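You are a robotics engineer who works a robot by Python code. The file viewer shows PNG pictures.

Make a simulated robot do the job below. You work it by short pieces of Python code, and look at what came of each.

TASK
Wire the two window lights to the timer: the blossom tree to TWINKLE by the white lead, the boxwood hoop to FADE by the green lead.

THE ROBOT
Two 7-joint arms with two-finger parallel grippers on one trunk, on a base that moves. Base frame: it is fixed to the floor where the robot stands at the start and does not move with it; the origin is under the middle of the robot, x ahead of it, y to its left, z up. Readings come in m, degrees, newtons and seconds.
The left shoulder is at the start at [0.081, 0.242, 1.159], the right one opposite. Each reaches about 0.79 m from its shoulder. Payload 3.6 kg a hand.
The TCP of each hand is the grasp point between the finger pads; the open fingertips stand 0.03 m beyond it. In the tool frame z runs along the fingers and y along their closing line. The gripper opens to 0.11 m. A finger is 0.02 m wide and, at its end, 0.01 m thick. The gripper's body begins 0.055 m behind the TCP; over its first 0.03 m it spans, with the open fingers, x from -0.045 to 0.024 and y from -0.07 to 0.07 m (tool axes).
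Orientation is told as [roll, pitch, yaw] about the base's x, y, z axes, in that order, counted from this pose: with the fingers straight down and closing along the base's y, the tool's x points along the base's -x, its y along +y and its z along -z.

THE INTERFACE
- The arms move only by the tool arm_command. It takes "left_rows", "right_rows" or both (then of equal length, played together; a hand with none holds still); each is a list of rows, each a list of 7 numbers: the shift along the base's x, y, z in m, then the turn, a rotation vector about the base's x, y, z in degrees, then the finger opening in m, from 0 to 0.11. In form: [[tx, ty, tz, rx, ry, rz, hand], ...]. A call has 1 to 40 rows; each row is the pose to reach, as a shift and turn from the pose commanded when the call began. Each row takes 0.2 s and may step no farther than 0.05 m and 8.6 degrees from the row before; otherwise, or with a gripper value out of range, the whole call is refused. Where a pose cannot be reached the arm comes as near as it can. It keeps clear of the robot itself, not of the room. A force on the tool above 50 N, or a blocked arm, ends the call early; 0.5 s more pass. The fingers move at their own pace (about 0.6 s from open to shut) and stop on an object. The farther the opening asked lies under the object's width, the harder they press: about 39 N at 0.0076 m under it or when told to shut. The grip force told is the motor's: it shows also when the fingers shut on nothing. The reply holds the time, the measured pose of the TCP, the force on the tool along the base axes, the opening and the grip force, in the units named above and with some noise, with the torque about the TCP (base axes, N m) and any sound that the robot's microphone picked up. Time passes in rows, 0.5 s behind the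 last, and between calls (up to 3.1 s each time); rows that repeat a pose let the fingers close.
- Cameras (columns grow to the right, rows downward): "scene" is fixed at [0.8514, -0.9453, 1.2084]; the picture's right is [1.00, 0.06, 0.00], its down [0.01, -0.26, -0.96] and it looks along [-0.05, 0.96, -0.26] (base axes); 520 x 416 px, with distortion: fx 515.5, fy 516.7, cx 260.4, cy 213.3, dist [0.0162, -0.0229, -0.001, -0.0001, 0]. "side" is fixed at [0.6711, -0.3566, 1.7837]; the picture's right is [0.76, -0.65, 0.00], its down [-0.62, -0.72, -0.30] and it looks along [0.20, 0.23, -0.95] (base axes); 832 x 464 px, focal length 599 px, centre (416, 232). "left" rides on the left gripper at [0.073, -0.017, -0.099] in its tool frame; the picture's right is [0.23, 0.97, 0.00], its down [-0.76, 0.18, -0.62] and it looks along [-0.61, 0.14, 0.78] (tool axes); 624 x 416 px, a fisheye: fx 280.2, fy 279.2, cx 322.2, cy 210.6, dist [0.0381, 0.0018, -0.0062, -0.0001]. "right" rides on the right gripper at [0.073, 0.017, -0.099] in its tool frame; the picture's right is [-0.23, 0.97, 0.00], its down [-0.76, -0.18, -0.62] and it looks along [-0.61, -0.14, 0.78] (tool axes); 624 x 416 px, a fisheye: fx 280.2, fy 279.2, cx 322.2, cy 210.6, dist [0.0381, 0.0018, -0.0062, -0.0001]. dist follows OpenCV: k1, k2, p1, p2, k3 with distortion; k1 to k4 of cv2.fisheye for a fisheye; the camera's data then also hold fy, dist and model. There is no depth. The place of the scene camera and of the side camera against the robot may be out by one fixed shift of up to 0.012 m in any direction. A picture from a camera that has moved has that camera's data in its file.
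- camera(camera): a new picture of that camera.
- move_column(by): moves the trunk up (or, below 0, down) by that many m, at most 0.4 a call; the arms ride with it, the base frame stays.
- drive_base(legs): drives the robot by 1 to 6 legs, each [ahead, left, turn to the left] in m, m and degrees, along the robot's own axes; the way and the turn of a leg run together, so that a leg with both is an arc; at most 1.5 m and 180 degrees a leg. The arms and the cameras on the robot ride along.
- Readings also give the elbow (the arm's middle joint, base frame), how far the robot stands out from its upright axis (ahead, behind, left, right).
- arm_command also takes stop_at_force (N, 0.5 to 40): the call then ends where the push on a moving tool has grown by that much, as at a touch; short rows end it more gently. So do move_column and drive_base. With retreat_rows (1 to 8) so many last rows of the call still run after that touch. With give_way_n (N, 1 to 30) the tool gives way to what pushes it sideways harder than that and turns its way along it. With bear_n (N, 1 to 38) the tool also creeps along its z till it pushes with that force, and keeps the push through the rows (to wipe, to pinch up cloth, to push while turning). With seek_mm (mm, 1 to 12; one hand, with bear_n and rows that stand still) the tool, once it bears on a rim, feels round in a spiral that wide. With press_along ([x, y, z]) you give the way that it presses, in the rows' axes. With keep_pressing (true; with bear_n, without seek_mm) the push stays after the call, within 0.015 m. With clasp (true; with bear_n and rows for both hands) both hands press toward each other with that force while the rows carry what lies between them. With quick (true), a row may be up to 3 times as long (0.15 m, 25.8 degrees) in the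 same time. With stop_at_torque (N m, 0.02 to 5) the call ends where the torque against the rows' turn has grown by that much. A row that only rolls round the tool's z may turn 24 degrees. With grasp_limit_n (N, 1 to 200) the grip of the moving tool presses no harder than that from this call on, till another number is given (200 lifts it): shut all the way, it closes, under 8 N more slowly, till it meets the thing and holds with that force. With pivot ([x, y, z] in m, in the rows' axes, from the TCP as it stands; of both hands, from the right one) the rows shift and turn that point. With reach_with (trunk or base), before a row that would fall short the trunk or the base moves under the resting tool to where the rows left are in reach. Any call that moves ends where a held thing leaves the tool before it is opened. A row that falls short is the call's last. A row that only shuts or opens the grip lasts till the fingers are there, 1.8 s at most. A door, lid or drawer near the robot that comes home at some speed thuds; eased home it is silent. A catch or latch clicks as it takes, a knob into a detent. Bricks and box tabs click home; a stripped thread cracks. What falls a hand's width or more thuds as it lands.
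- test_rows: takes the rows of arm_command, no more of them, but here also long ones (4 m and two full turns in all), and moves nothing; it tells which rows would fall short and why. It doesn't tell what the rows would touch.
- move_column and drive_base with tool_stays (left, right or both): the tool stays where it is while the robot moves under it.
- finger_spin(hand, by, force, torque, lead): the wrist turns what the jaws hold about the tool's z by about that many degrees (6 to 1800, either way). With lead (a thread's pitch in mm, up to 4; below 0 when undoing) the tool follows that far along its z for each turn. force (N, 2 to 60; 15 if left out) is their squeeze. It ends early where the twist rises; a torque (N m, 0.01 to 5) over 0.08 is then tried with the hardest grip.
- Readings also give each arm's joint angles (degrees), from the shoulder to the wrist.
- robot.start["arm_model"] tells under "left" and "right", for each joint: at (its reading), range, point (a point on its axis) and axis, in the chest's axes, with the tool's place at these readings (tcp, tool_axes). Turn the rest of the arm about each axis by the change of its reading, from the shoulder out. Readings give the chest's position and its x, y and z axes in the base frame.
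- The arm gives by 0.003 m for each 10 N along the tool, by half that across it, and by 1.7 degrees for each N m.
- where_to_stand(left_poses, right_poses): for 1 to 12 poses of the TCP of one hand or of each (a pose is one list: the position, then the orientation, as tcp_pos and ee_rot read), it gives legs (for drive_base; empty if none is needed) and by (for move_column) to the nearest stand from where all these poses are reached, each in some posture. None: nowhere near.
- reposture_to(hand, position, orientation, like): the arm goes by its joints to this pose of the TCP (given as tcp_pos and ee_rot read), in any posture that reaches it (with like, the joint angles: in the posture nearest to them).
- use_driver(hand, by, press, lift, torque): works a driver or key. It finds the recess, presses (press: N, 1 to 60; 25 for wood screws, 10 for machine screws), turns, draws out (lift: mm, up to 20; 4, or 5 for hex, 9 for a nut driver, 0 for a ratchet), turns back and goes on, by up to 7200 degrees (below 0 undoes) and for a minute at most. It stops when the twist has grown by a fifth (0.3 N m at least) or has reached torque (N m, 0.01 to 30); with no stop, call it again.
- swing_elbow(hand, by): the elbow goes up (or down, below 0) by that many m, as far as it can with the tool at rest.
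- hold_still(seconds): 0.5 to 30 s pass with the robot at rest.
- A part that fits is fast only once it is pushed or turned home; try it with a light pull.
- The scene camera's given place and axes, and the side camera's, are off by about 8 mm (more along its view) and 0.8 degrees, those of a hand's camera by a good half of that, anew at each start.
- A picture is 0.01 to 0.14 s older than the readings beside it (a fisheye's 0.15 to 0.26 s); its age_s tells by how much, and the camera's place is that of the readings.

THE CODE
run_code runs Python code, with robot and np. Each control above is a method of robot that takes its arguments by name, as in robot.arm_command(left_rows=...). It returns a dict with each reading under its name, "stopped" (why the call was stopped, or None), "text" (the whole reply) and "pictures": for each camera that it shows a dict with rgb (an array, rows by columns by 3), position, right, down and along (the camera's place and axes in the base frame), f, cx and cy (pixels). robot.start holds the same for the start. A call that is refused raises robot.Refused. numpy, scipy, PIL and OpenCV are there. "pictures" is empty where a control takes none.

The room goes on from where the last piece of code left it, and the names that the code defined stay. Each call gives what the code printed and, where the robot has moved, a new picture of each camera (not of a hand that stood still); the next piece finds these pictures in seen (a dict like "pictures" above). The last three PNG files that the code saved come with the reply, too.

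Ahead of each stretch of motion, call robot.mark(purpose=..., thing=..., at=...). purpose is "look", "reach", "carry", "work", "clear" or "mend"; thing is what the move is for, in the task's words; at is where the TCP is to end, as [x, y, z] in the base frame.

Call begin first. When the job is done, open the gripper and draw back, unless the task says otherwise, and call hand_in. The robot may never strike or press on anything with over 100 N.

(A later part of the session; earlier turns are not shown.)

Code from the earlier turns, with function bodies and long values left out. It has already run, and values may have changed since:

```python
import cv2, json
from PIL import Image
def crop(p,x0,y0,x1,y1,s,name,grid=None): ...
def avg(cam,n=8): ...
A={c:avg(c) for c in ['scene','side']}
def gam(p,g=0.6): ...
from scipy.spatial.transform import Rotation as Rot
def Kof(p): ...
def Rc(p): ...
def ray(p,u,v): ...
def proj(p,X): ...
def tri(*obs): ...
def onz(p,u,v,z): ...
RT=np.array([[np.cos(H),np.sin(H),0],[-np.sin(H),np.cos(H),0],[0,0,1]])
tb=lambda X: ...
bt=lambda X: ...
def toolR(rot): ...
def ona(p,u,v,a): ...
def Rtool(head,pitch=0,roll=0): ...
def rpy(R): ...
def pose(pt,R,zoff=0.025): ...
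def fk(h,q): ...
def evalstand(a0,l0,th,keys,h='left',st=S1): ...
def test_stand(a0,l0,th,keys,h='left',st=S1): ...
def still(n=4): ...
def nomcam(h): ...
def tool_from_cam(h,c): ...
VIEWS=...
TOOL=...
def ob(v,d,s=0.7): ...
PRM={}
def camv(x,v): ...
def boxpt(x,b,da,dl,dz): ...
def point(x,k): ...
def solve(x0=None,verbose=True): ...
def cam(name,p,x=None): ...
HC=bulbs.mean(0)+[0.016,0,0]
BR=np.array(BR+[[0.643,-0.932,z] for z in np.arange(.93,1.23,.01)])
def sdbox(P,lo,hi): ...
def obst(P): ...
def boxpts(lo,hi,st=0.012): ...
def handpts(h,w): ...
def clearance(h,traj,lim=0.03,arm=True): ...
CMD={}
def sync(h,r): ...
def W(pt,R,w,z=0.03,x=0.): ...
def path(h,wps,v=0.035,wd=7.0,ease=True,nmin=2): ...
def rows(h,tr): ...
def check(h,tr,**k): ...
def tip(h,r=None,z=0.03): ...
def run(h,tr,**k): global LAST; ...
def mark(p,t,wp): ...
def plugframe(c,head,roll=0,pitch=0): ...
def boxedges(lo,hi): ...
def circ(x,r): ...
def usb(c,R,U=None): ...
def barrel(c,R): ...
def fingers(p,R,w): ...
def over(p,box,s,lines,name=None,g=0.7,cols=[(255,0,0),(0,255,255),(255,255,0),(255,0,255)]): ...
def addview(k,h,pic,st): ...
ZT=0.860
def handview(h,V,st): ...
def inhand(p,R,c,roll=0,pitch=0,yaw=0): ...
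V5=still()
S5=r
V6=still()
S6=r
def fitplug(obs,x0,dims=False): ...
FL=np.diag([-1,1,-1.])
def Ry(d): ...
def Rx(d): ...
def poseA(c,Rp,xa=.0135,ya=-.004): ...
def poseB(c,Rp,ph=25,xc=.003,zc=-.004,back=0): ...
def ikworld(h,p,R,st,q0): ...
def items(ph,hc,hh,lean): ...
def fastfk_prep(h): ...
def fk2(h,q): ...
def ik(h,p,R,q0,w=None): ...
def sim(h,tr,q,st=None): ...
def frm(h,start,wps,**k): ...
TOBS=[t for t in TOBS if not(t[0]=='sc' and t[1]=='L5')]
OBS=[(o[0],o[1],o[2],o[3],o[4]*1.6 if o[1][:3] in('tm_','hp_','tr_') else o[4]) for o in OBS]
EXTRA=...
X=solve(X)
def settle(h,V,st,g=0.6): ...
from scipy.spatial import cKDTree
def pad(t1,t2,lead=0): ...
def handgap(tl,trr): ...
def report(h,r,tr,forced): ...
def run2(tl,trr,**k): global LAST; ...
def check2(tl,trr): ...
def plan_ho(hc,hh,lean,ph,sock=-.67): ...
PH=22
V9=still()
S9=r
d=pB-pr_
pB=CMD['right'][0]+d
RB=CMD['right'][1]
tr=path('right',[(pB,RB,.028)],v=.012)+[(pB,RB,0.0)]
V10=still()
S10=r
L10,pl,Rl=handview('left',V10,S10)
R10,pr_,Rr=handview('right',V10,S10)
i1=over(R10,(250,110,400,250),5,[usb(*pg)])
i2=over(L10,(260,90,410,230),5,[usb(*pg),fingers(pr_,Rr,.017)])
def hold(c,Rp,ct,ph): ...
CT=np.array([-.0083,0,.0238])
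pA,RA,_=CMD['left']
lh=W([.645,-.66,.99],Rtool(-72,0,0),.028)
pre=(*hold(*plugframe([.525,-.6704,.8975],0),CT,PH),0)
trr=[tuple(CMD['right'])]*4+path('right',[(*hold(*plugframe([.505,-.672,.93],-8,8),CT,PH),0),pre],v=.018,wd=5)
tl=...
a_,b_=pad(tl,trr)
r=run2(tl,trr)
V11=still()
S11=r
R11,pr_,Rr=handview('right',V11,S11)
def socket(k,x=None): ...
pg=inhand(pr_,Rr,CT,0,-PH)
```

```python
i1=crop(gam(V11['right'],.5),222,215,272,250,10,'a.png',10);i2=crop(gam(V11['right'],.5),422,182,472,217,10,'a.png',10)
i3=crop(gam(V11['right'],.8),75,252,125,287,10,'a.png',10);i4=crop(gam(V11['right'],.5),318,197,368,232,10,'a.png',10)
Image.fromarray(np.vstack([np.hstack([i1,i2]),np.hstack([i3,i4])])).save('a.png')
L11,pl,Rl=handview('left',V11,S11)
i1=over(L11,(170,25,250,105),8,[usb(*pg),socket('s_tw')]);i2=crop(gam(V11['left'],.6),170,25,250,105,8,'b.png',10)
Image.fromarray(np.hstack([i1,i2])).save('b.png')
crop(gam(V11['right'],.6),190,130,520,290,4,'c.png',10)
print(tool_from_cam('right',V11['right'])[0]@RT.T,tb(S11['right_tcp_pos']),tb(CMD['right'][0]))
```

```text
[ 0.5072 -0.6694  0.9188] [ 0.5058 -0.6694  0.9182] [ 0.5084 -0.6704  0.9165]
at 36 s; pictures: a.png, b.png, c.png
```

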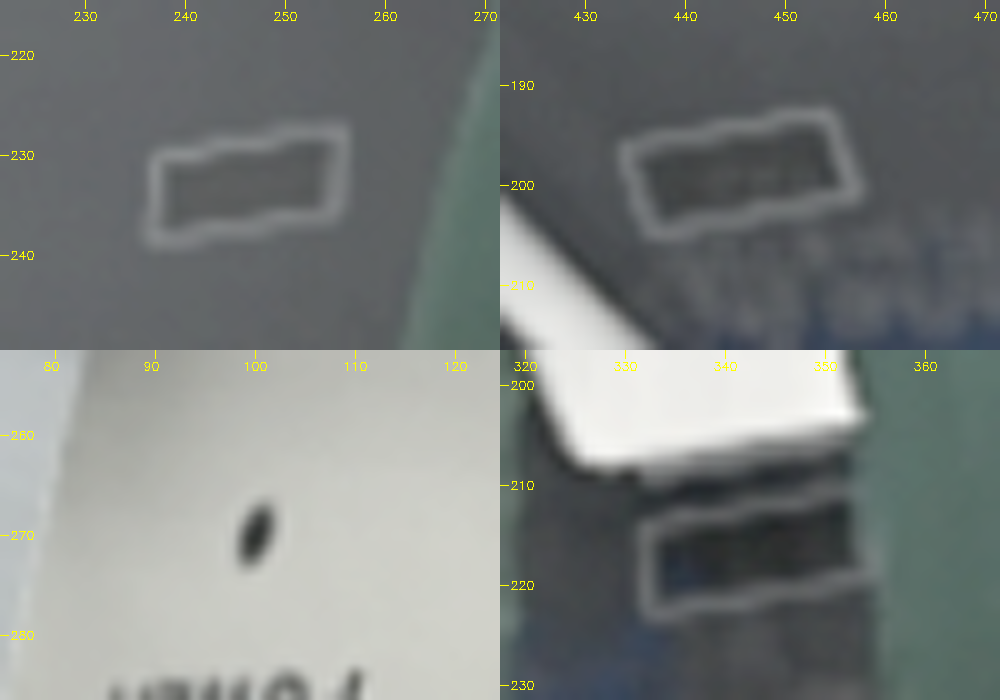

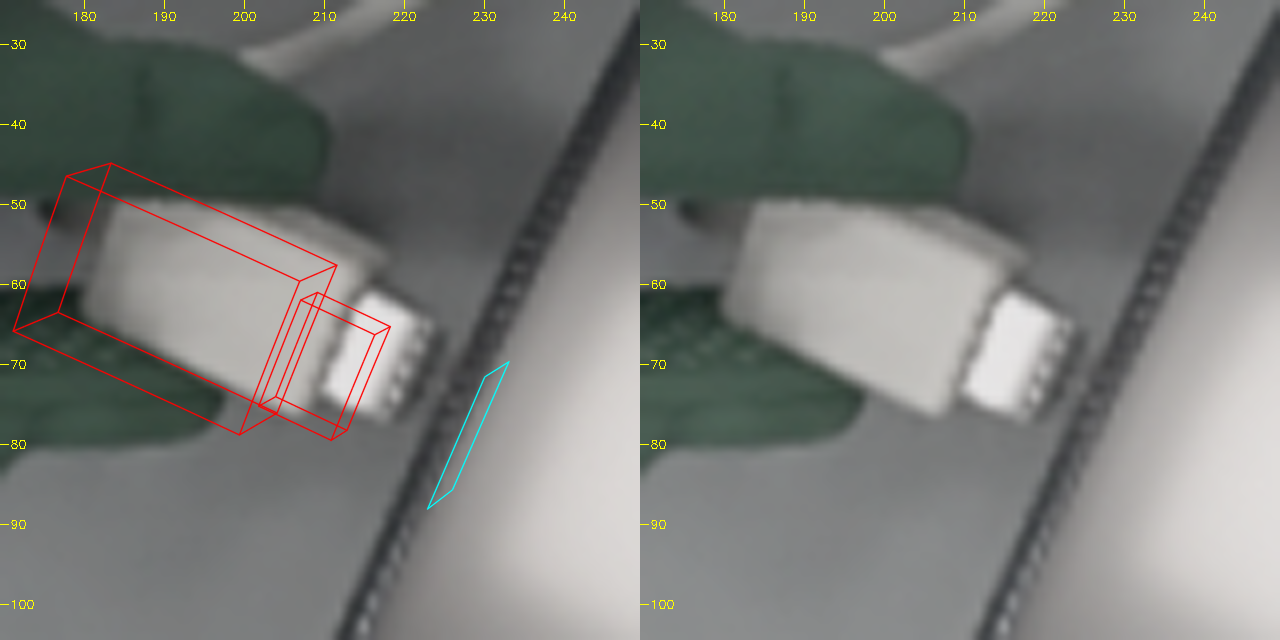

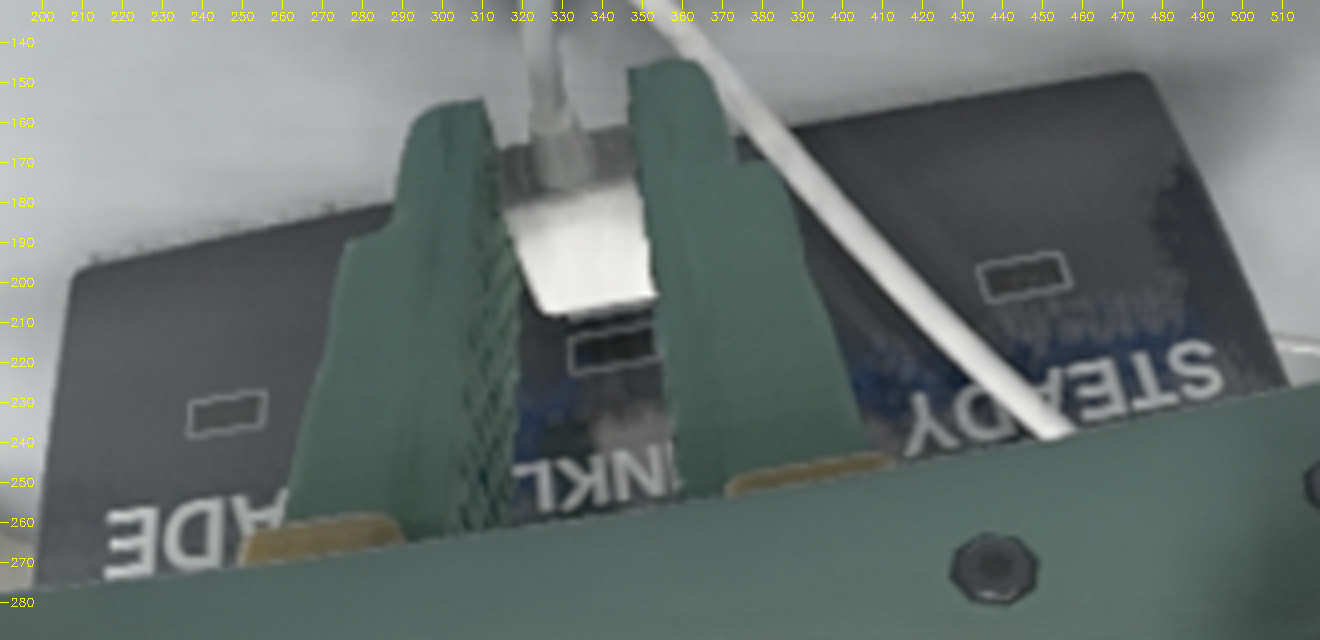

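```python
addview('R11','right',V11['right'],S11);addview('L11','left',V11['left'],S11)
ob('R11',{'s_fa':(246.1,233.0),'s_st':(445.3,198.9),'s_tw':(343.4,216.3),'s_tr':(100.1,270)},0.35)
ob('R11',{'tm_FRb':(208,196.5),'tm_FLb':(477,146.5)},2)
ob('L11',{'tm_FRt':(179.5,194),'tm_BLt':(438,50)},2);ob('L11',{'bat':(491.5,162)},1.5)
for x,uv in zip([(.01,-.0085,.03),(.01,.0085,.03)],[(310.3,154),(346.3,146.5)]): TOBS.append(('R11','R11',x,*uv,0.8))
def toolpose(x,t):
    p,R=TOOL[t];e=x['v_'+t];c=np.array(VIEWS[t][1]['position']);Re=Rot.from_rotvec(e[3:],degrees=True).as_matrix()
    return c+e[:3]+Re@(p-c),Re@R
def plugobs(key,t,ph,obs,half):
    def f(x):
        p,R=toolpose(x,t);z=x[key];c,Rp=inhand(p,R,z[:3],0,z[3]);C={v:camv(x,v) for v in {o[0] for o in obs}}
        return np.concatenate([(proj(C[v],bt(c+Rp@(np.array(s)*half)))[0]-[u,w])/0.6 for v,s,u,w in obs])
    return f
PRM['pg11']=(np.array([-.0083,0,.0238,-PH]),np.array([.0015,.0003,.0015,1.5]))
half=np.array([.0136,.0083,.0048])
f11=plugobs('pg11','R11',PH,[('R11',(-1,-1,1),314.7,182),('R11',(-1,-1,-1),313.5,166.7),('R11',(-1,1,-1),347,160.3),('R11',(1,-1,1),325,209.3),('R11',(1,1,1),354.5,203.7),
 ('L11',(1,1,1),213.7,58.5),('L11',(1,-1,1),206,77.3),('L11',(1,1,-1),218.5,56),('L11',(-1,-1,1),179.5,63.5),('sc',(1,-1,1),284.3,258.5),('sc',(1,-1,-1),284.3,264.3),('sc',(1,1,1),278,254.8)],half)
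EXTRA.append(f11)
VS=.001
import inspect
src=inspect.getsource(solve) if False else None
X=solve(X);print((f11(X)*.6).round(1));print(X['v_R11'],X['v_L11'])
p_,R_=toolpose(X,'R11');pg=inhand(p_,R_,X['pg11'][:3],0,X['pg11'][3]);print(pg,tb(point(X,'s_tw')),tb(p_),tb(CMD['right'][0]))
```

```text
res sd tr_FRb [-2.7  1.1]
  res L2 tm_FLt [-0.7 -3.1]
  res L2 tr_BRt [-1.9  1.3]
  res L3 tm_BRt [-1.3 -3. ]
  res L3 tr_FLb [-2.4 -0.6]
  res L3 hp_BRb [0.9 2. ]
  res R11 tm_FLb [-1.6  0.4]
  res L11 tm_FRt [0.2 2.6]
  res L11 tm_BLt [ 0.7 -3.2]
  res L11 bat [ -7.6 -12.6]
  res R2 R2(-0.01, 0.055, 0.03) [-0.5  1.8]
  res R11 R11(0.01, 0.0085, 0.03) [-1.8  0.2]
c_scene [ 0.0039  0.0069  0.0155 -1.0222 -0.2032 -0.5396] +- [0.0015 0.0016 0.0016 0.1241 0.1196 0.153 ]
c_side [ 0.0056  0.003   0.0082  0.4625 -0.4533  0.0705] +- [0.0028 0.0027 0.0017 0.171  0.1778 0.1365]
c_left [-0.0025 -0.002  -0.0034 -0.0664 -0.6458 -0.1538] +- [0.0005 0.0005 0.0005 0.1662 0.1563 0.122 ]
c_right [-0.0042  0.0016  0.0037  0.2602 -0.2431 -0.48  ] +- [0.0004 0.0005 0.0005 0.1653 0.1332 0.1057]
zt [0.8603] +- [0.0005]
tm [ 0.5581 -0.6714 -0.0445  0.2054  0.1086  0.077 ] +- [0.0006 0.0007 0.2403 0.0011 0.0009 0.0011]
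hp [ 0.3935 -0.963  -0.7748  0.108   0.1087  0.0666] +- [0.0008 0.0008 0.4277 0.0011 0.001  0.0009]
tr [ 0.588  -0.9349  1.7533  0.1074  0.1089  0.0673] +- [0.0007 0.0008 0.4854 0.0012 0.0014 0.001 ]
s_st [0.067 0.037] +- [0.0007 0.0006]
s_tw [0.0012 0.037 ] +- [0.0006 0.0006]
s_fa [-0.0651  0.0373] +- [0.0006 0.0006]
s_hp [0.0007 0.0381] +- [0.0008 0.0011]
s_tr [-0.0005  0.038 ] +- [0.0008 0.0007]
pg11 [ -0.0095  -0.0001   0.0258 -22.2797] +- [0.0005 0.0002 0.0007 0.7527]
p_bat [ 0.7766 -0.6047  0.9017] +- [0.0011 0.0018 0.0019]
p_gu_rear [ 0.4143 -0.7724  0.8674] +- [0.0007 0.0007 0.0011]
p_gb_rear [ 0.375  -0.7743  0.8644] +- [0.0008 0.0011 0.0013]
p_wu_rear [ 0.7456 -0.7445  0.8697] +- [0.0013 0.0008 0.0027]
p_wb_tip [ 0.7149 -0.7943  0.8658] +- [0.001  0.0007 0.0019]
p_gb_tip [ 0.3765 -0.8187  0.8654] +- [0.0008 0.001  0.0013]
p_sail1 [ 0.4634 -0.7259  0.8634] +- [0.0007 0.0009 0.0013]
p_wb_rear [ 0.707  -0.7498  0.8678] +- [0.0013 0.0006 0.0036]
[ 0.  -0.   0.  -0.2 -0.6 -0.1  1.  -0.2  0.8  0.3  0.2 -0.   0.4 -0.4 -0.4  0.6 -1.4  0.3  0.4 -0.2  0.3 -0.3  0.2  0.4]
[-0.0006  0.     -0.0009 -0.0523  0.0039  0.032 ] [-0.0005 -0.0025  0.0001 -0.1628  0.0524  0.0245]
(array([ 0.5244, -0.6692,  0.8971]), array([[ 1.    ,  0.0033,  0.0062],
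       [-0.0033,  1.    ,  0.0002],
       [-0.0062, -0.0002,  1.    ]])) [ 0.5581 -0.6702  0.8973] [ 0.506  -0.669   0.9175] [ 0.5084 -0.6704  0.9165]
at 36 s; pictures: none, as the robot has not moved
```

```python
OBS=[o for o in OBS if not(o[0]=='L11' and o[1]=='bat')]
X=solve(X,verbose=False);print((f11(X)*.6).round(1),X['pg11'])
p_,R_=toolpose(X,'R11');pg=inhand(p_,R_,X['pg11'][:3],0,X['pg11'][3]);sk=tb(point(X,'s_tw'))
tipP=pg[0]+pg[1][:,0]*(.0136+.0085);d=sk-tipP;print('tip',tipP,'socket',sk,'to go',d)
assert abs(d[1])<.003 and abs(d[2])<.003
p0,R0,_=CMD['right']
lat=bt([0,d[1],d[2]]);ax=bt([1,0,0])
steps=[.003,.006,.008]+list(np.arange(.0095,d[0]+.0085+.0031,.0015))
tr=[(p0+lat+ax*s,R0,0.) for s in steps]
print(len(tr),robot.test_rows(right_rows=rows('right',tr))['text'])
mark('work','white lead, flat plug into TWINKLE',tr[-1])
start11=(p0+lat,R0,d[0])
r=run('right',tr,stop_at_force=6)
V12=still();S12=r
i1=crop(gam(V12['right'],.5),285,135,385,255,6,'a.png',10);i2=crop(gam(V12['left'],.6),180,25,260,115,8,'b.png',10)
Image.fromarray(np.hstack([i1,i2])).save('a.png')
import os;os.remove('b.png')
```

```text
[ 0.  -0.1  0.1 -0.2 -0.7 -0.1  1.  -0.3  0.7  0.3  0.1 -0.   0.4 -0.5 -0.5  0.6 -1.4  0.3  0.5 -0.2  0.4 -0.3  0.3  0.4] [ -0.0097  -0.0001   0.0261 -22.2545]
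tip [ 0.5468 -0.6692  0.8967] socket [ 0.5581 -0.6702  0.8972] to go [ 0.0113 -0.001   0.0005]
12 every row is in reach
t 37.4 stopped stopped in row 6 (right hand): the force on the tool changed by as much as was asked; the commanded pose now lies on the row's line, as far along as the tool got | tips [ 0.5283 -0.6707  0.8916] err mm [-12.9   0.7   2.4] deg [-0.  -0.1 -0.2] | F [ 0.2  0.7 -0.1] M [ 0.02  0.01 -0.02] | w 0.0167 38.4 | elbow [ 0.36 -0.91  1.23] [86.5, -22.4, -119.1, 73.3, -134.2, 70.5, -111.2]
   > right joints allow a turn about the tool's z of: [300.0, -60.0]
   > stopped in row 6 (right hand): the force on the tool changed by as much as was asked; the commanded pose now lies on the row's line, as far along as the tool got
at 37 s; pictures: scene, right, side, a.png
```

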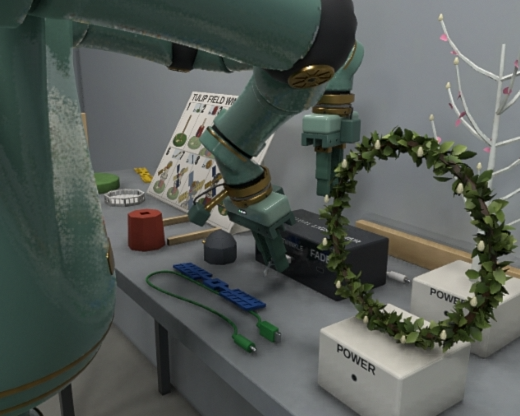

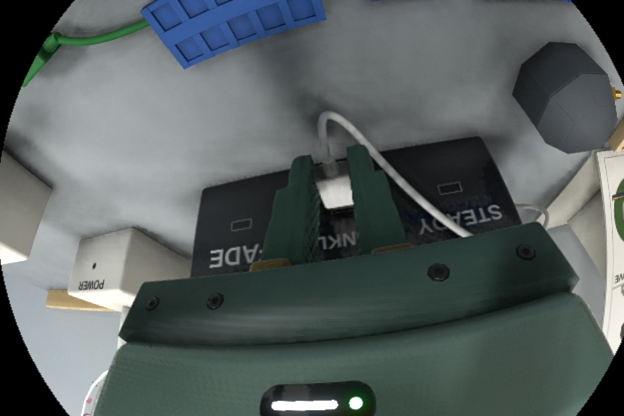

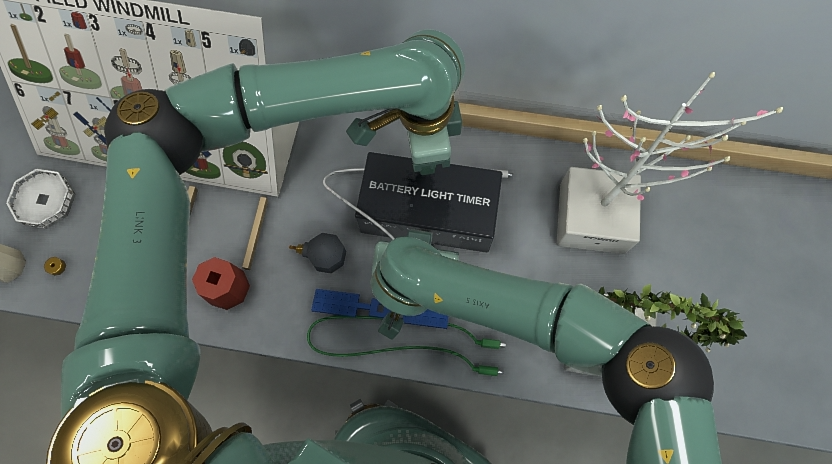

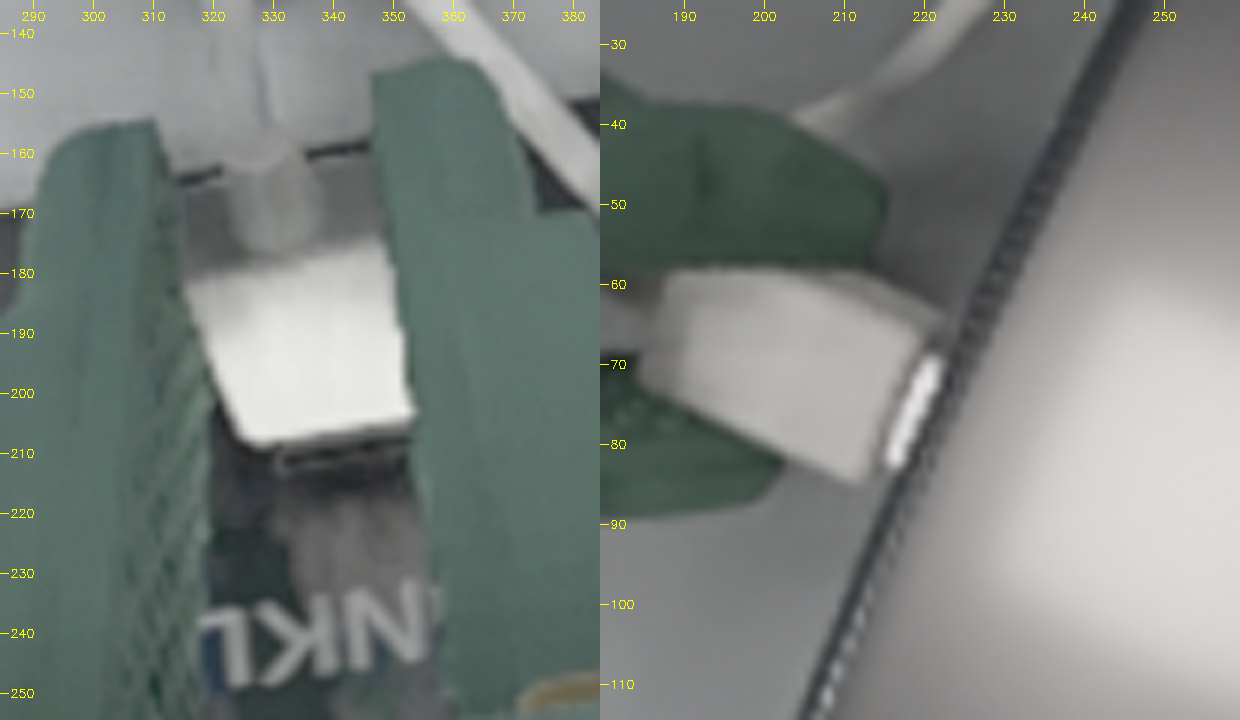

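```python
Vx=avg('right',16)
R12,pr_,Rr=handview('right',V12,S12)
crop(gam(Vx,.5),318,194,362,224,24,'a.png',5)
def shift(a,b,box):
    x0,y0,x1,y1=box;g=lambda p:cv2.GaussianBlur(p['rgb'][y0:y1,x0:x1].mean(2).astype(np.float32),(3,3),0)
    Wm=np.eye(2,3,dtype=np.float32)
    try: cc,Wm=cv2.findTransformECC(g(a),g(b),Wm,cv2.MOTION_TRANSLATION,(3,100,1e-5));return Wm[:,2].round(2),round(cc,3)
    except cv2.error: return None
print('timer',shift(V11['side'],V12['side'],(440,185,510,245)),shift(V11['left'],V12['left'],(280,10,380,100)))
L12=camv(X,'R11');print(proj(L12,socket('s_tw')[0]))
```

```text
timer (array([ 0.03, -0.  ], dtype=float32), 0.996) (array([-4.16, -1.43], dtype=float32), 0.989)
[[330.7283 212.951 ]
 [354.2826 208.8626]
 [355.978  219.9522]
 [331.8788 224.028 ]
 [330.7283 212.951 ]]
at 37 s; pictures: a.png
```

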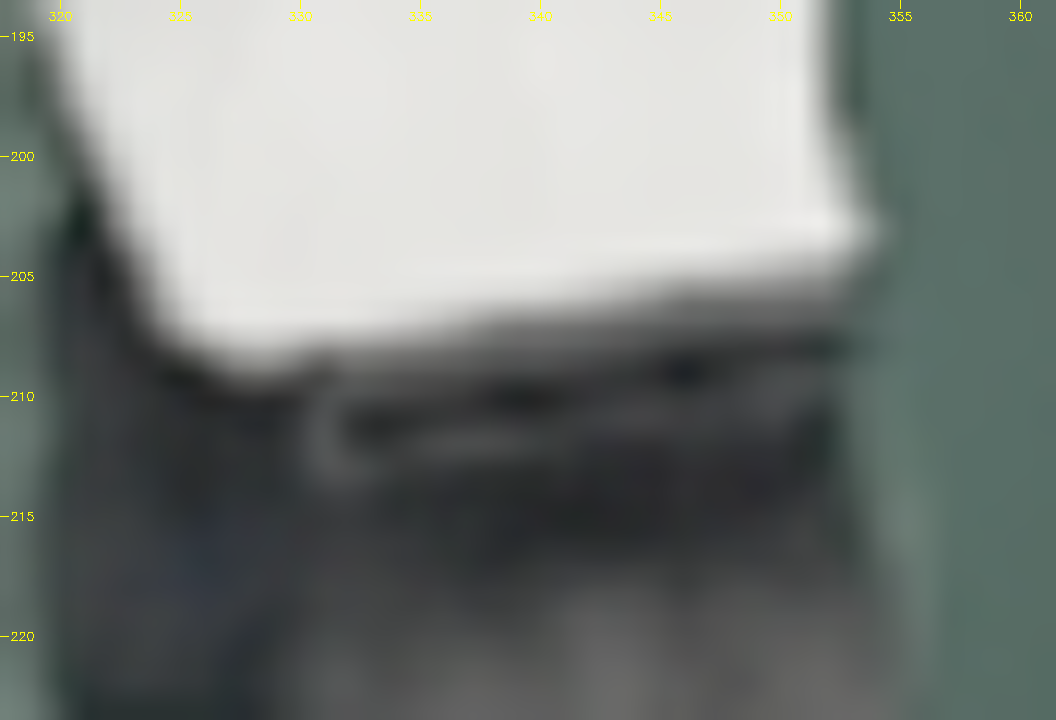

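```python
p0,R0,_=CMD['right'];lat=bt([0,.0004,.0005])
tr=[(p0+lat+ax*s,R0,0.) for s in np.arange(0,.0131,.001)]
mark('work','white lead, flat plug into TWINKLE',tr[-1])
r=run('right',tr,stop_at_force=16)
V13=still();S13=r
print('timer',shift(V11['side'],V13['side'],(440,185,510,245)))
i1=crop(gam(V13['right'],.5),285,135,385,255,6,'a.png',10);i2=crop(gam(V13['left'],.6),180,25,260,115,8,'a.png',10)
Image.fromarray(np.hstack([i1,i2])).save('a.png')
```

```text
t 40.6 stopped None | tips [ 0.5376 -0.6708  0.8917] err mm [-3.5 -0.5 -0.3] deg [0.  0.5 0. ] | F [-9.6 -2.   1.6] M [-0.01  0.07 -0.07] | w 0.0167 38.9 | elbow [ 0.35 -0.91  1.23] [85.9, -23.1, -118.7, 69.7, -132.1, 69.8, -114.3]
   > right joints allow a turn about the tool's z of: [300.0, -60.0]
   > heard: snap
timer (array([ 0.04, -0.04], dtype=float32), 0.99)
at 41 s; pictures: scene, right, side, a.png
```

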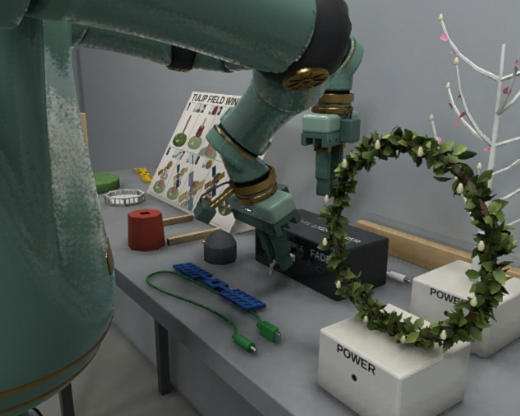

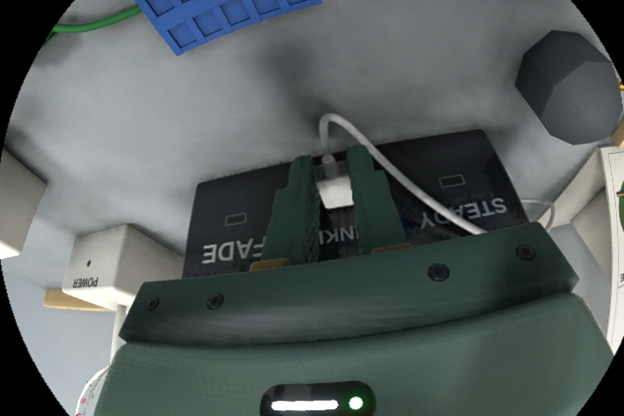

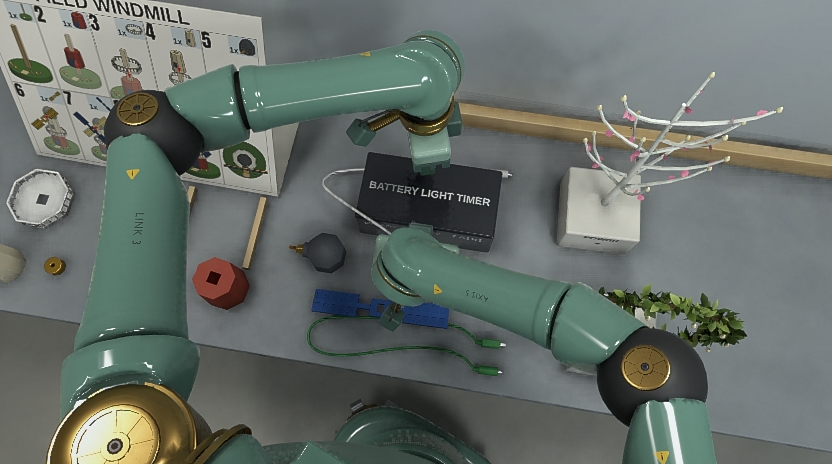

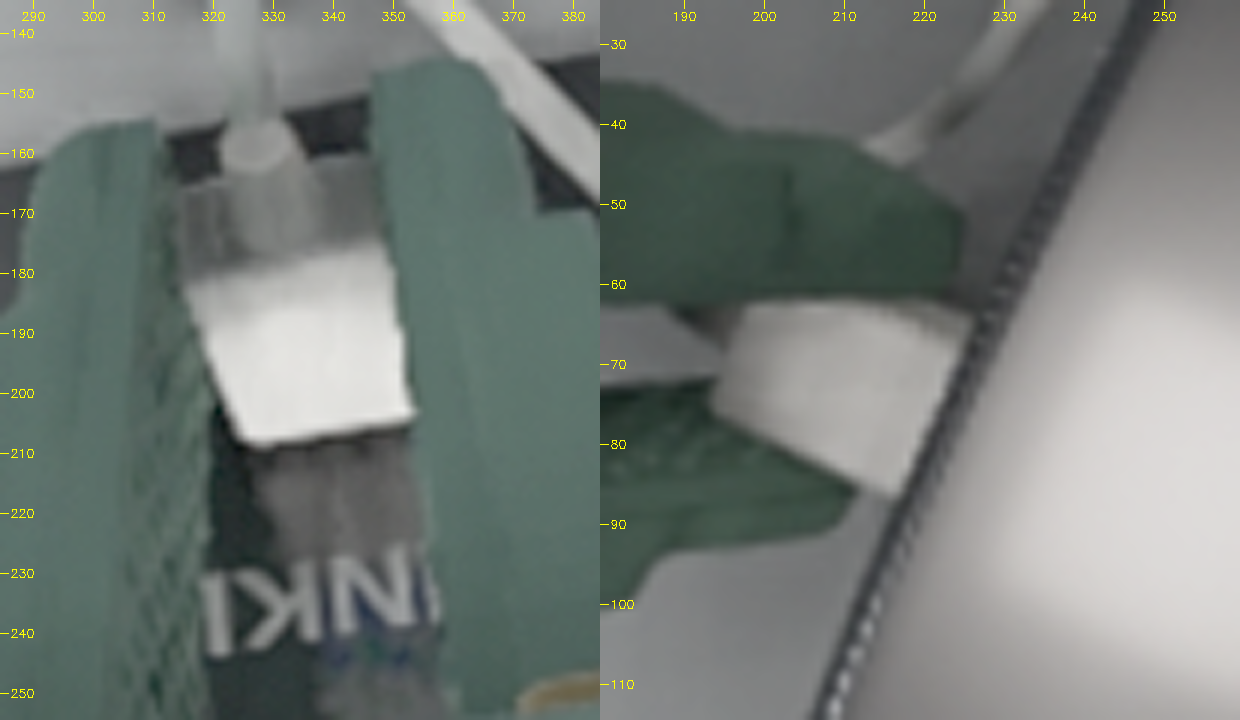

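```python
p0,R0,_=CMD['right']
tr=[(p0-ax*s,R0,0.) for s in(.002,.0035,.0042,.0042,.0042)]
mark('work','white lead, light pull at TWINKLE',tr[-1])
r=run('right',tr)
V14=still();S14=r
print(shift(V13['right'],V14['right'],(420,160,500,225)))
i1=crop(gam(V14['right'],.5),285,135,385,255,6,'a.png',10);i2=crop(gam(V14['left'],.6),180,25,260,115,8,'a.png',10)
Image.fromarray(np.hstack([i1,i2])).save('a.png')
```

```text
t 41.7 stopped None | tips [ 0.5377 -0.6709  0.8915] err mm [ 0.6 -0.6 -0.6] deg [ 0.1 -0.1  0.1] | F [2.9 0.8 1.6] M [-0.01 -0.09  0.04] | w 0.0167 39.4 | elbow [ 0.36 -0.91  1.23] [86.1, -22.9, -118.9, 70.8, -133.1, 69.7, -113.1]
   > right joints allow a turn about the tool's z of: [300.0, -60.0]
(array([ 0.64, -1.21], dtype=float32), 0.997)
at 42 s; pictures: scene, side, a.png
```

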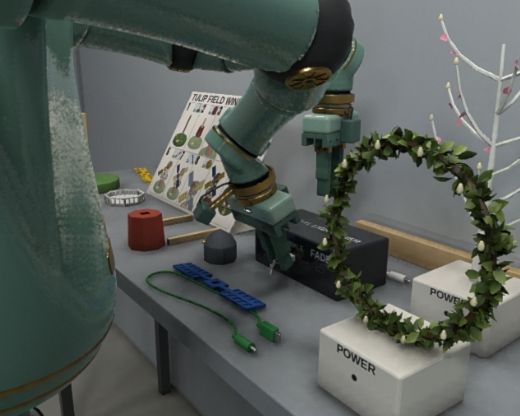

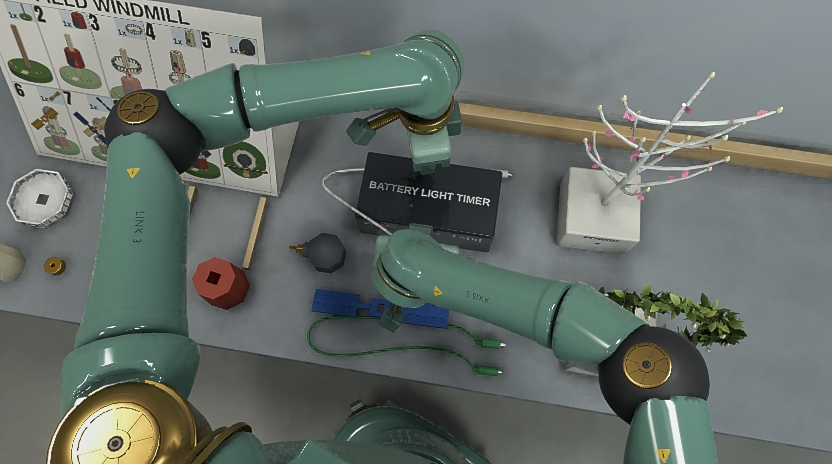

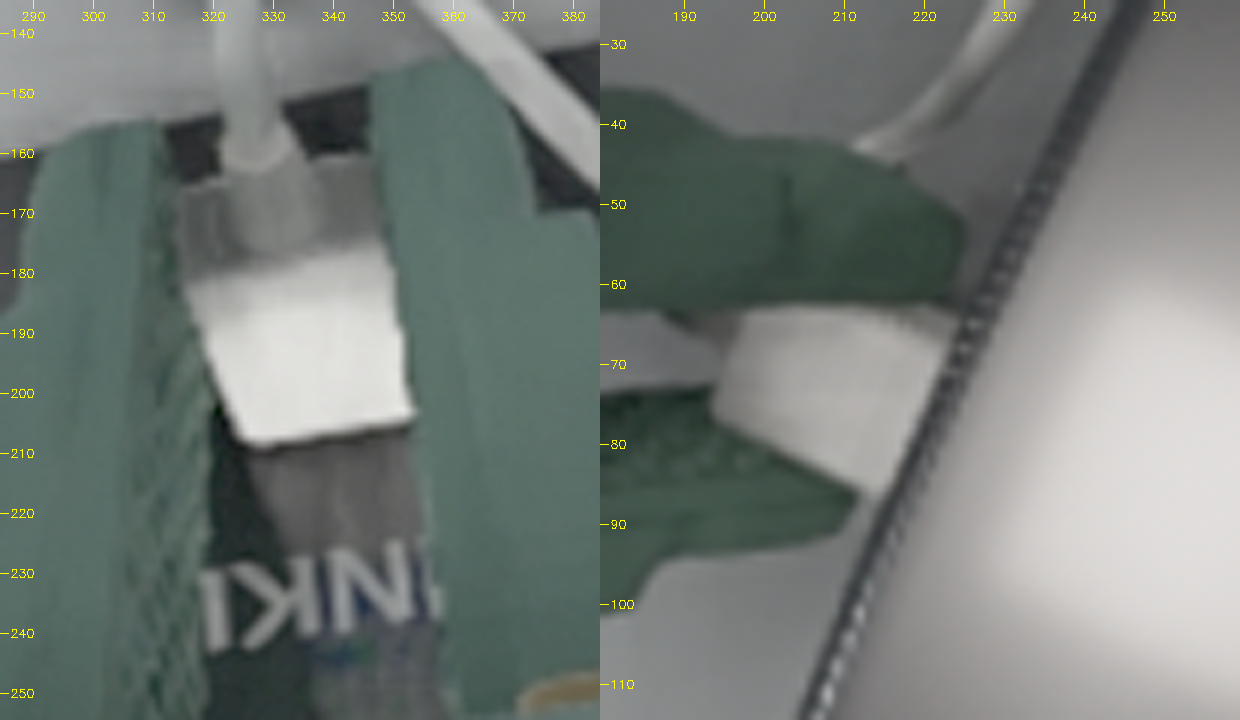

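```python
def handlines(h,p,R,w):
    s=1 if h=='left' else -1;pos,Rn=nomcam(h)
    E=boxedges([-.024,-.055,-.103],[.024,.055,-.055])+boxedges([-.045,-.022,-.1],[-.024,.022,-.058])
    E+=[e@Rn+pos for e in boxedges([-.013,-.013,-.026],[.013,.013,0])]
    t=np.linspace(0,2*np.pi,25)
    for z,r_ in[(-.105,.033),(-.12,.037),(-.135,.037)]: E.append(np.c_[r_*np.cos(t),r_*np.sin(t),np.full(25,z)])
    E.append(np.array([[0,0,0],[0,0,-.19]]))
    return [e@R.T+p for e in E]
_,p,R=handview('right',V11,S11);_,pl,Rl=handview('left',V11,S11)
i1=over(cam('left',V11['left']),(0,0,230,200),3,[handlines('right',p,R,.017)])
_,p9,R9_=handview('left',V9,S9)
i2=over(cam('right',V9['right']),(394,20,624,220),3,[handlines('left',p9,R9_,.01)])
Image.fromarray(np.hstack([i1,i2])).save('a.png')
_,p5,R5=handview('left',V5,S5);_,p6,R6=handview('left',V6,S6)
def sph(c,r_,C):
    o=np.array(C['position']);d=(c-o)/np.linalg.norm(c-o);u=np.cross(d,[0,0,1]);u/=np.linalg.norm(u);v=np.cross(d,u);t=np.linspace(0,2*np.pi,25)[:,None];return [c+r_*(u*np.cos(t)+v*np.sin(t))]
C=cam('scene',V6['scene']);i1=over(C,(160,120,340,320),4,[handlines('left',p6,R6,.01),sph(p6-R6[:,2]*.19,.05,C)])
C=cam('side',V6['side']);i2=over(C,(310,160,490,360),4,[handlines('left',p6,R6,.01),sph(p6-R6[:,2]*.19,.05,C)])
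Image.fromarray(np.hstack([i1,i2])).save('b.png')
t=np.linspace(0,2*np.pi,40)
ring=lambda r_,da:[bt(HC+np.c_[np.full(40,da),r_*np.cos(t),r_*np.sin(t)])]
bulbs=np.array([tb(X['p_b%d'%i]) for i in range(1,13)]);HC=bulbs.mean(0);HC[0]=0.448
i1=over(cam('side',A['side']),(540,270,760,400),4,[ring(.093,0),ring(.093,.02)+ring(.093,-.02),ring(.115,0)])
i2=over(cam('scene',A['scene']),(300,110,520,360),4,[ring(.093,0),ring(.093,.02)+ring(.093,-.02),ring(.115,0)])
Image.fromarray(np.vstack([i1,i2])).save('c.png')
```

```text
at 42 s; pictures: a.png, b.png, c.png
```

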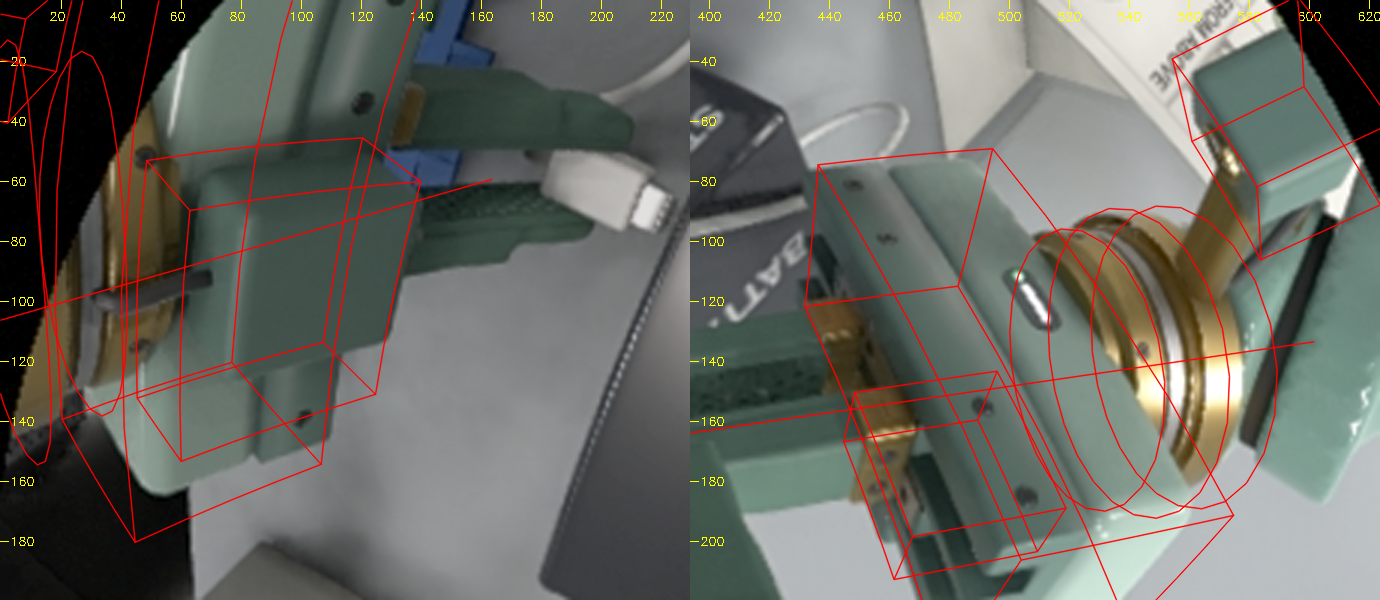

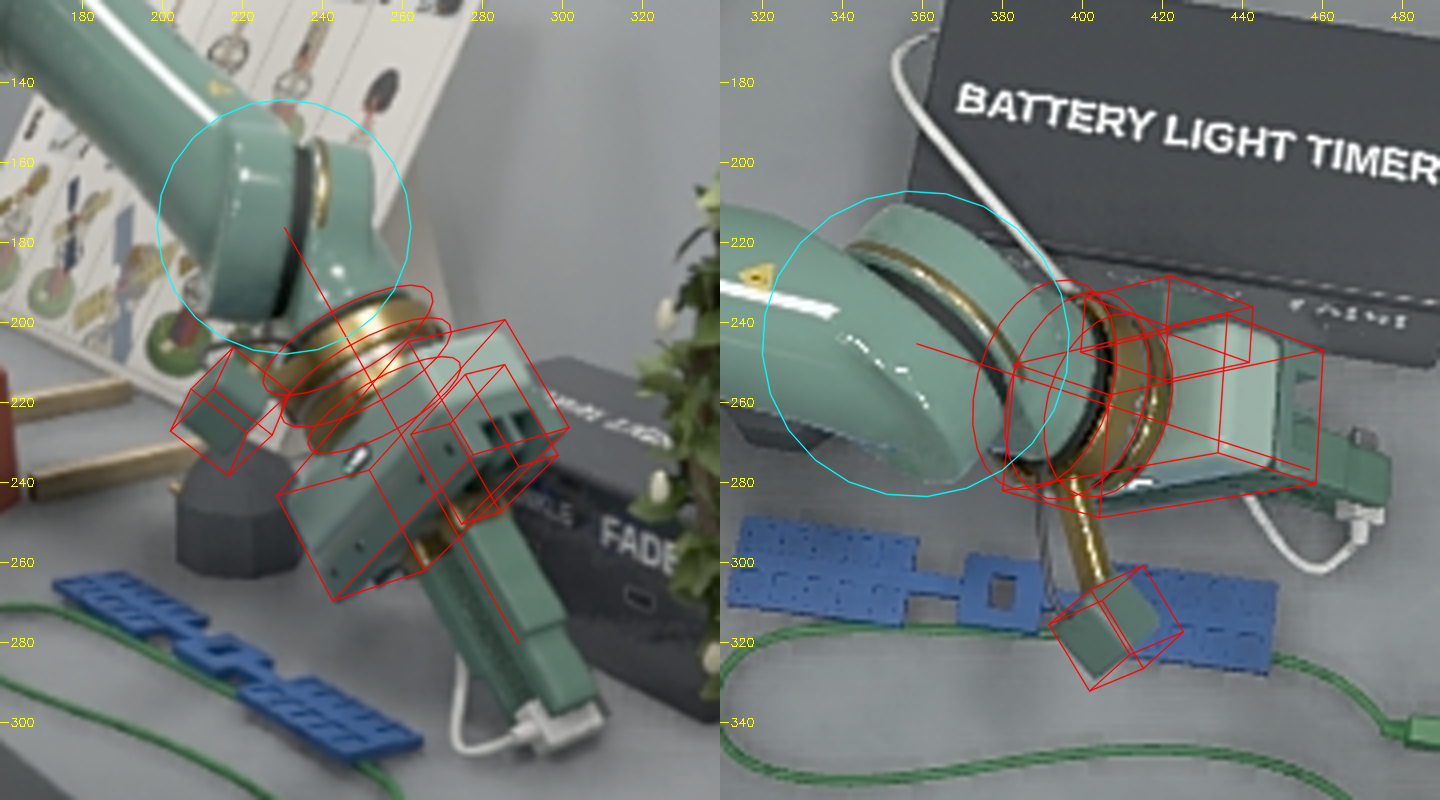

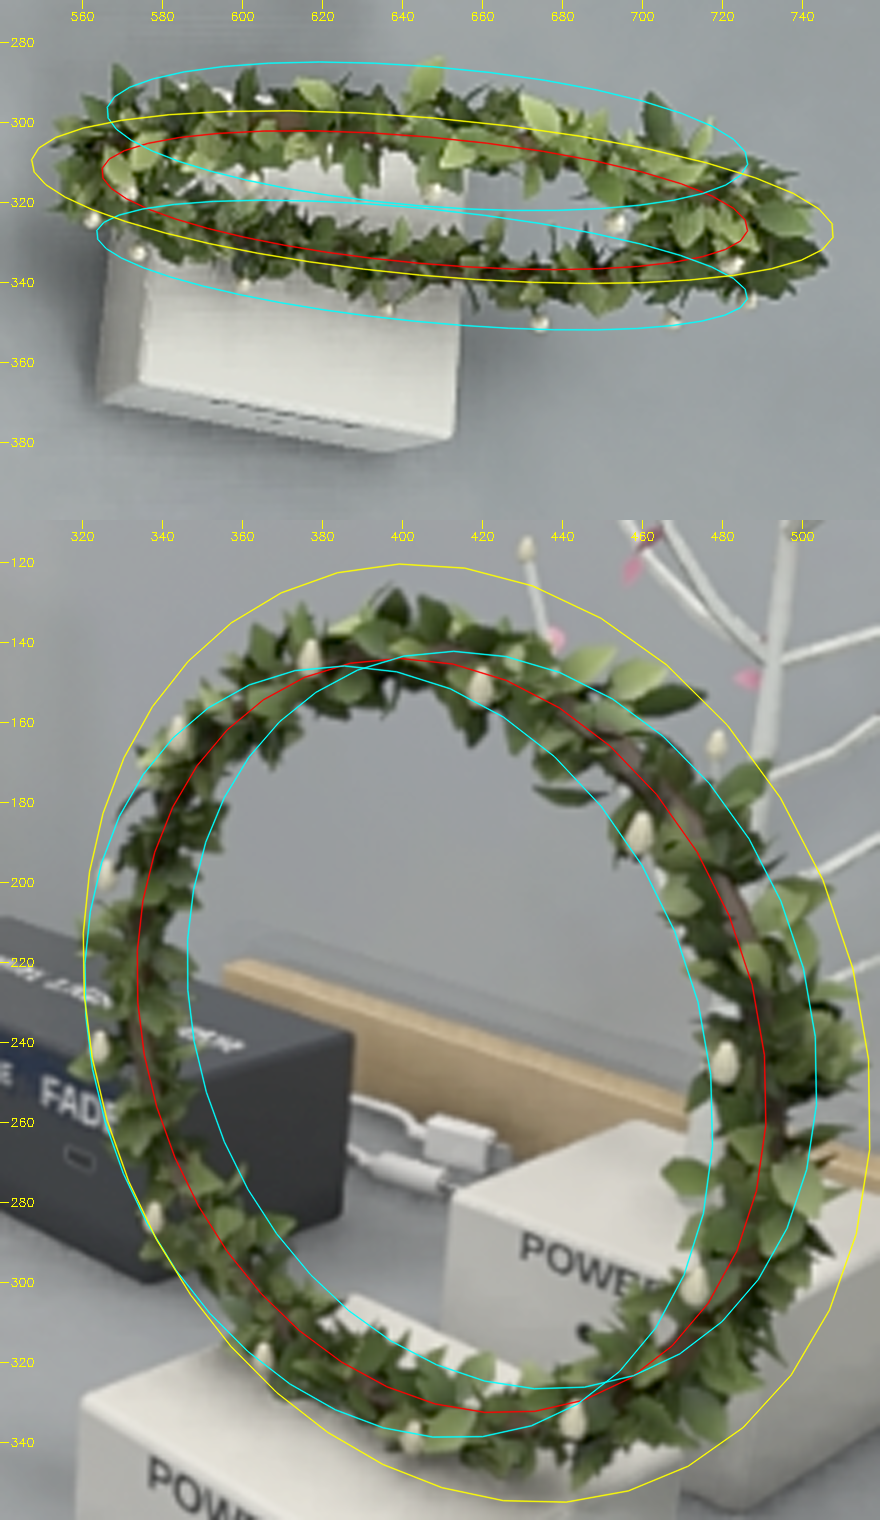

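```python
def handpts(h,w):
    pos,Rn=nomcam(h);f=np.vstack([boxpts([-.01,w/2,.003],[.01,w/2+.01,.03],.007),boxpts([-.01,w/2,-.055],[.01,w/2+.015,.003],.007)])
    t=np.linspace(0,2*np.pi,16,endpoint=False)
    return {'finger':(np.vstack([f,f*[1,-1,1]]),0),'body':(np.vstack([boxpts([-.024,-.055,-.1],[.024,.055,-.055],.014),boxpts([-.045,-.022,-.098],[-.024,.022,-.058],.011)]),0),
      'neck':(np.vstack([np.c_[.035*np.cos(t),.035*np.sin(t),np.full(16,z)] for z in(-.11,-.125,-.14,-.16)]),0),'wrist':(np.array([[0,0,-.19]]),.05),
      'cam':(np.vstack([boxpts([-.012,-.012,-.024],[.012,.012,0],.008)@Rn+pos,np.linspace([.035,-.008*(1 if h=='left' else -1),-.13],pos+[.012,0,-.025],6)]),0)}
def obst(P):
    o={'table':sdbox(P,[.345,-1.55,ZT-.04],[.81,.4,ZT]),'wall':0.801-P[:,0],'batten':sdbox(P,[.775,-1.4,ZT],[.81,-.604,.902])}
    for b,n in[('tm','timer'),('hp','hoopbase'),('tr','treebase')]:
        a,l,yw,w,d,h=X[b];Q=(P-[a,l,0])@Rot.from_euler('z',yw,degrees=True).as_matrix();o[n]=sdbox(Q,[0,-w/2,ZT],[d,w/2,ZT+h])
    q=P-HC;o['hoop']=np.hypot(np.hypot(q[:,1],q[:,2])-0.094,q[:,0])-0.02
    o['tree']=BT.query(P)[0]-0.007
    o['cap']=sdbox(P,[.49,-.56,ZT],[.555,-.47,ZT+.055]);o['red']=sdbox(P,[.42,-.42,ZT],[.5,-.33,ZT+.07]);o['sail']=sdbox(P,[.43,-.727,ZT],[.47,-.52,ZT+.01])
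    o['card']=np.maximum(sdbox(P,[.59,-.44,ZT],[.8,0,1.14]),(P[:,2]-.875)*.49-(P[:,0]-.595)*.87)
    return o
BT=cKDTree(BR)
sk=tb(point(X,'s_tr'));yw=1.7
HP=handpts('left',.012)
def minclear(p,R,skip=()):
    best={}
    for k,(P,r_) in HP.items():
        for n,d in obst(tb(P@R.T+p)).items(): best[(k,n)]=d.min()-r_
    return best
res=[]
for lam in(45,50,55,60,65):
  for ph in(-12,-8,-4,0):
    for g in(.021,):
        R=Rtool(yw,ph,-lam);axp=np.array([np.cos(np.radians(yw)),np.sin(np.radians(yw)),0]);b={}
        for back in(0,.014):
            p=W(sk-axp*(g+back),R,0,z=.0255)[0]
            for k,v in minclear(p,R).items(): b[k]=min(b.get(k,9),v)
        print(lam,ph,g,[(k[0]+'/'+k[1],round(v*1000)) for k,v in sorted(b.items(),key=lambda t:t[1])[:5]])
```

```text
45 -12 0.021 [('finger/treebase', 0), ('body/treebase', 14), ('cam/hoop', 21), ('body/tree', 22), ('finger/table', 22)]
45 -8 0.021 [('finger/treebase', 3), ('cam/hoop', 10), ('body/treebase', 18), ('finger/table', 23), ('body/tree', 26)]
45 -4 0.021 [('cam/hoop', -1), ('finger/treebase', 7), ('body/treebase', 20), ('finger/table', 23), ('body/tree', 30)]
45 0 0.021 [('cam/hoop', -11), ('finger/treebase', 11), ('body/treebase', 22), ('finger/table', 24), ('body/tree', 34)]
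50 -12 0.021 [('finger/treebase', 0), ('body/treebase', 12), ('finger/table', 22), ('cam/hoop', 26), ('body/tree', 28)]
50 -8 0.021 [('finger/treebase', 3), ('cam/hoop', 15), ('body/treebase', 16), ('finger/table', 22), ('body/timer', 29)]
50 -4 0.021 [('cam/hoop', 5), ('finger/treebase', 7), ('body/treebase', 19), ('finger/table', 23), ('body/timer', 30)]
50 0 0.021 [('cam/hoop', -4), ('finger/treebase', 11), ('body/treebase', 20), ('finger/table', 23), ('body/timer', 30)]
55 -12 0.021 [('finger/treebase', -1), ('body/treebase', 12), ('finger/table', 21), ('body/timer', 26), ('neck/timer', 27)]
55 -8 0.021 [('finger/treebase', 3), ('body/treebase', 16), ('finger/table', 22), ('cam/hoop', 23), ('body/timer', 26)]
55 -4 0.021 [('finger/treebase', 7), ('cam/hoop', 14), ('body/treebase', 19), ('finger/table', 22), ('neck/timer', 26)]
55 0 0.021 [('cam/hoop', 5), ('finger/treebase', 11), ('body/treebase', 21), ('finger/table', 23), ('neck/timer', 27)]
60 -12 0.021 [('finger/treebase', -1), ('body/treebase', 11), ('neck/timer', 12), ('wrist/timer', 17), ('finger/table', 21)]
60 -8 0.021 [('finger/treebase', 3), ('neck/timer', 13), ('body/treebase', 15), ('wrist/timer', 18), ('finger/table', 22)]
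60 -4 0.021 [('finger/treebase', 7), ('neck/timer', 14), ('body/treebase', 17), ('wrist/timer', 19), ('finger/table', 22)]
60 0 0.021 [('finger/treebase', 11), ('neck/timer', 14), ('cam/hoop', 14), ('wrist/timer', 19), ('body/treebase', 19)]
65 -12 0.021 [('neck/timer', -1), ('finger/treebase', 0), ('wrist/timer', 0), ('body/treebase', 11), ('body/table', 20)]
65 -8 0.021 [('neck/timer', -1), ('wrist/timer', 2), ('finger/treebase', 3), ('body/treebase', 15), ('body/table', 21)]
65 -4 0.021 [('neck/timer', -1), ('wrist/timer', 2), ('finger/treebase', 7), ('body/treebase', 18), ('finger/table', 22)]
65 0 0.021 [('neck/timer', 0), ('wrist/timer', 2), ('finger/treebase', 11), ('body/treebase', 19), ('finger/table', 22)]
at 42 s; pictures: none, as the robot has not moved
```

```python
i1=crop(V14['side'],485,155,525,195,14,'a.png',5);i2=crop(gam(V14['scene'],.8),378,255,418,295,14,'a.png',5);
Image.fromarray(np.hstack([i1,i2])).save('a.png')
crop(gam(V14['left'],.6),285,175,345,235,10,'b.png',5)
SD=cam('side',V14['side']);SC=cam('scene',V14['scene'])
print(tb(onz(SD,511.5,175,ZT+.006)),tb(onz(SD,506.5,174.7,ZT+.006)),tb(onz(SC,410.5,280,ZT+.006)),tb(onz(SC,388,272.5,ZT+.006)))
```

```text
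[ 0.6932 -0.7971  0.866 ] [ 0.6924 -0.7889  0.866 ] [ 0.6998 -0.7982  0.866 ] [ 0.6947 -0.7569  0.866 ]
at 42 s; pictures: a.png, b.png
```

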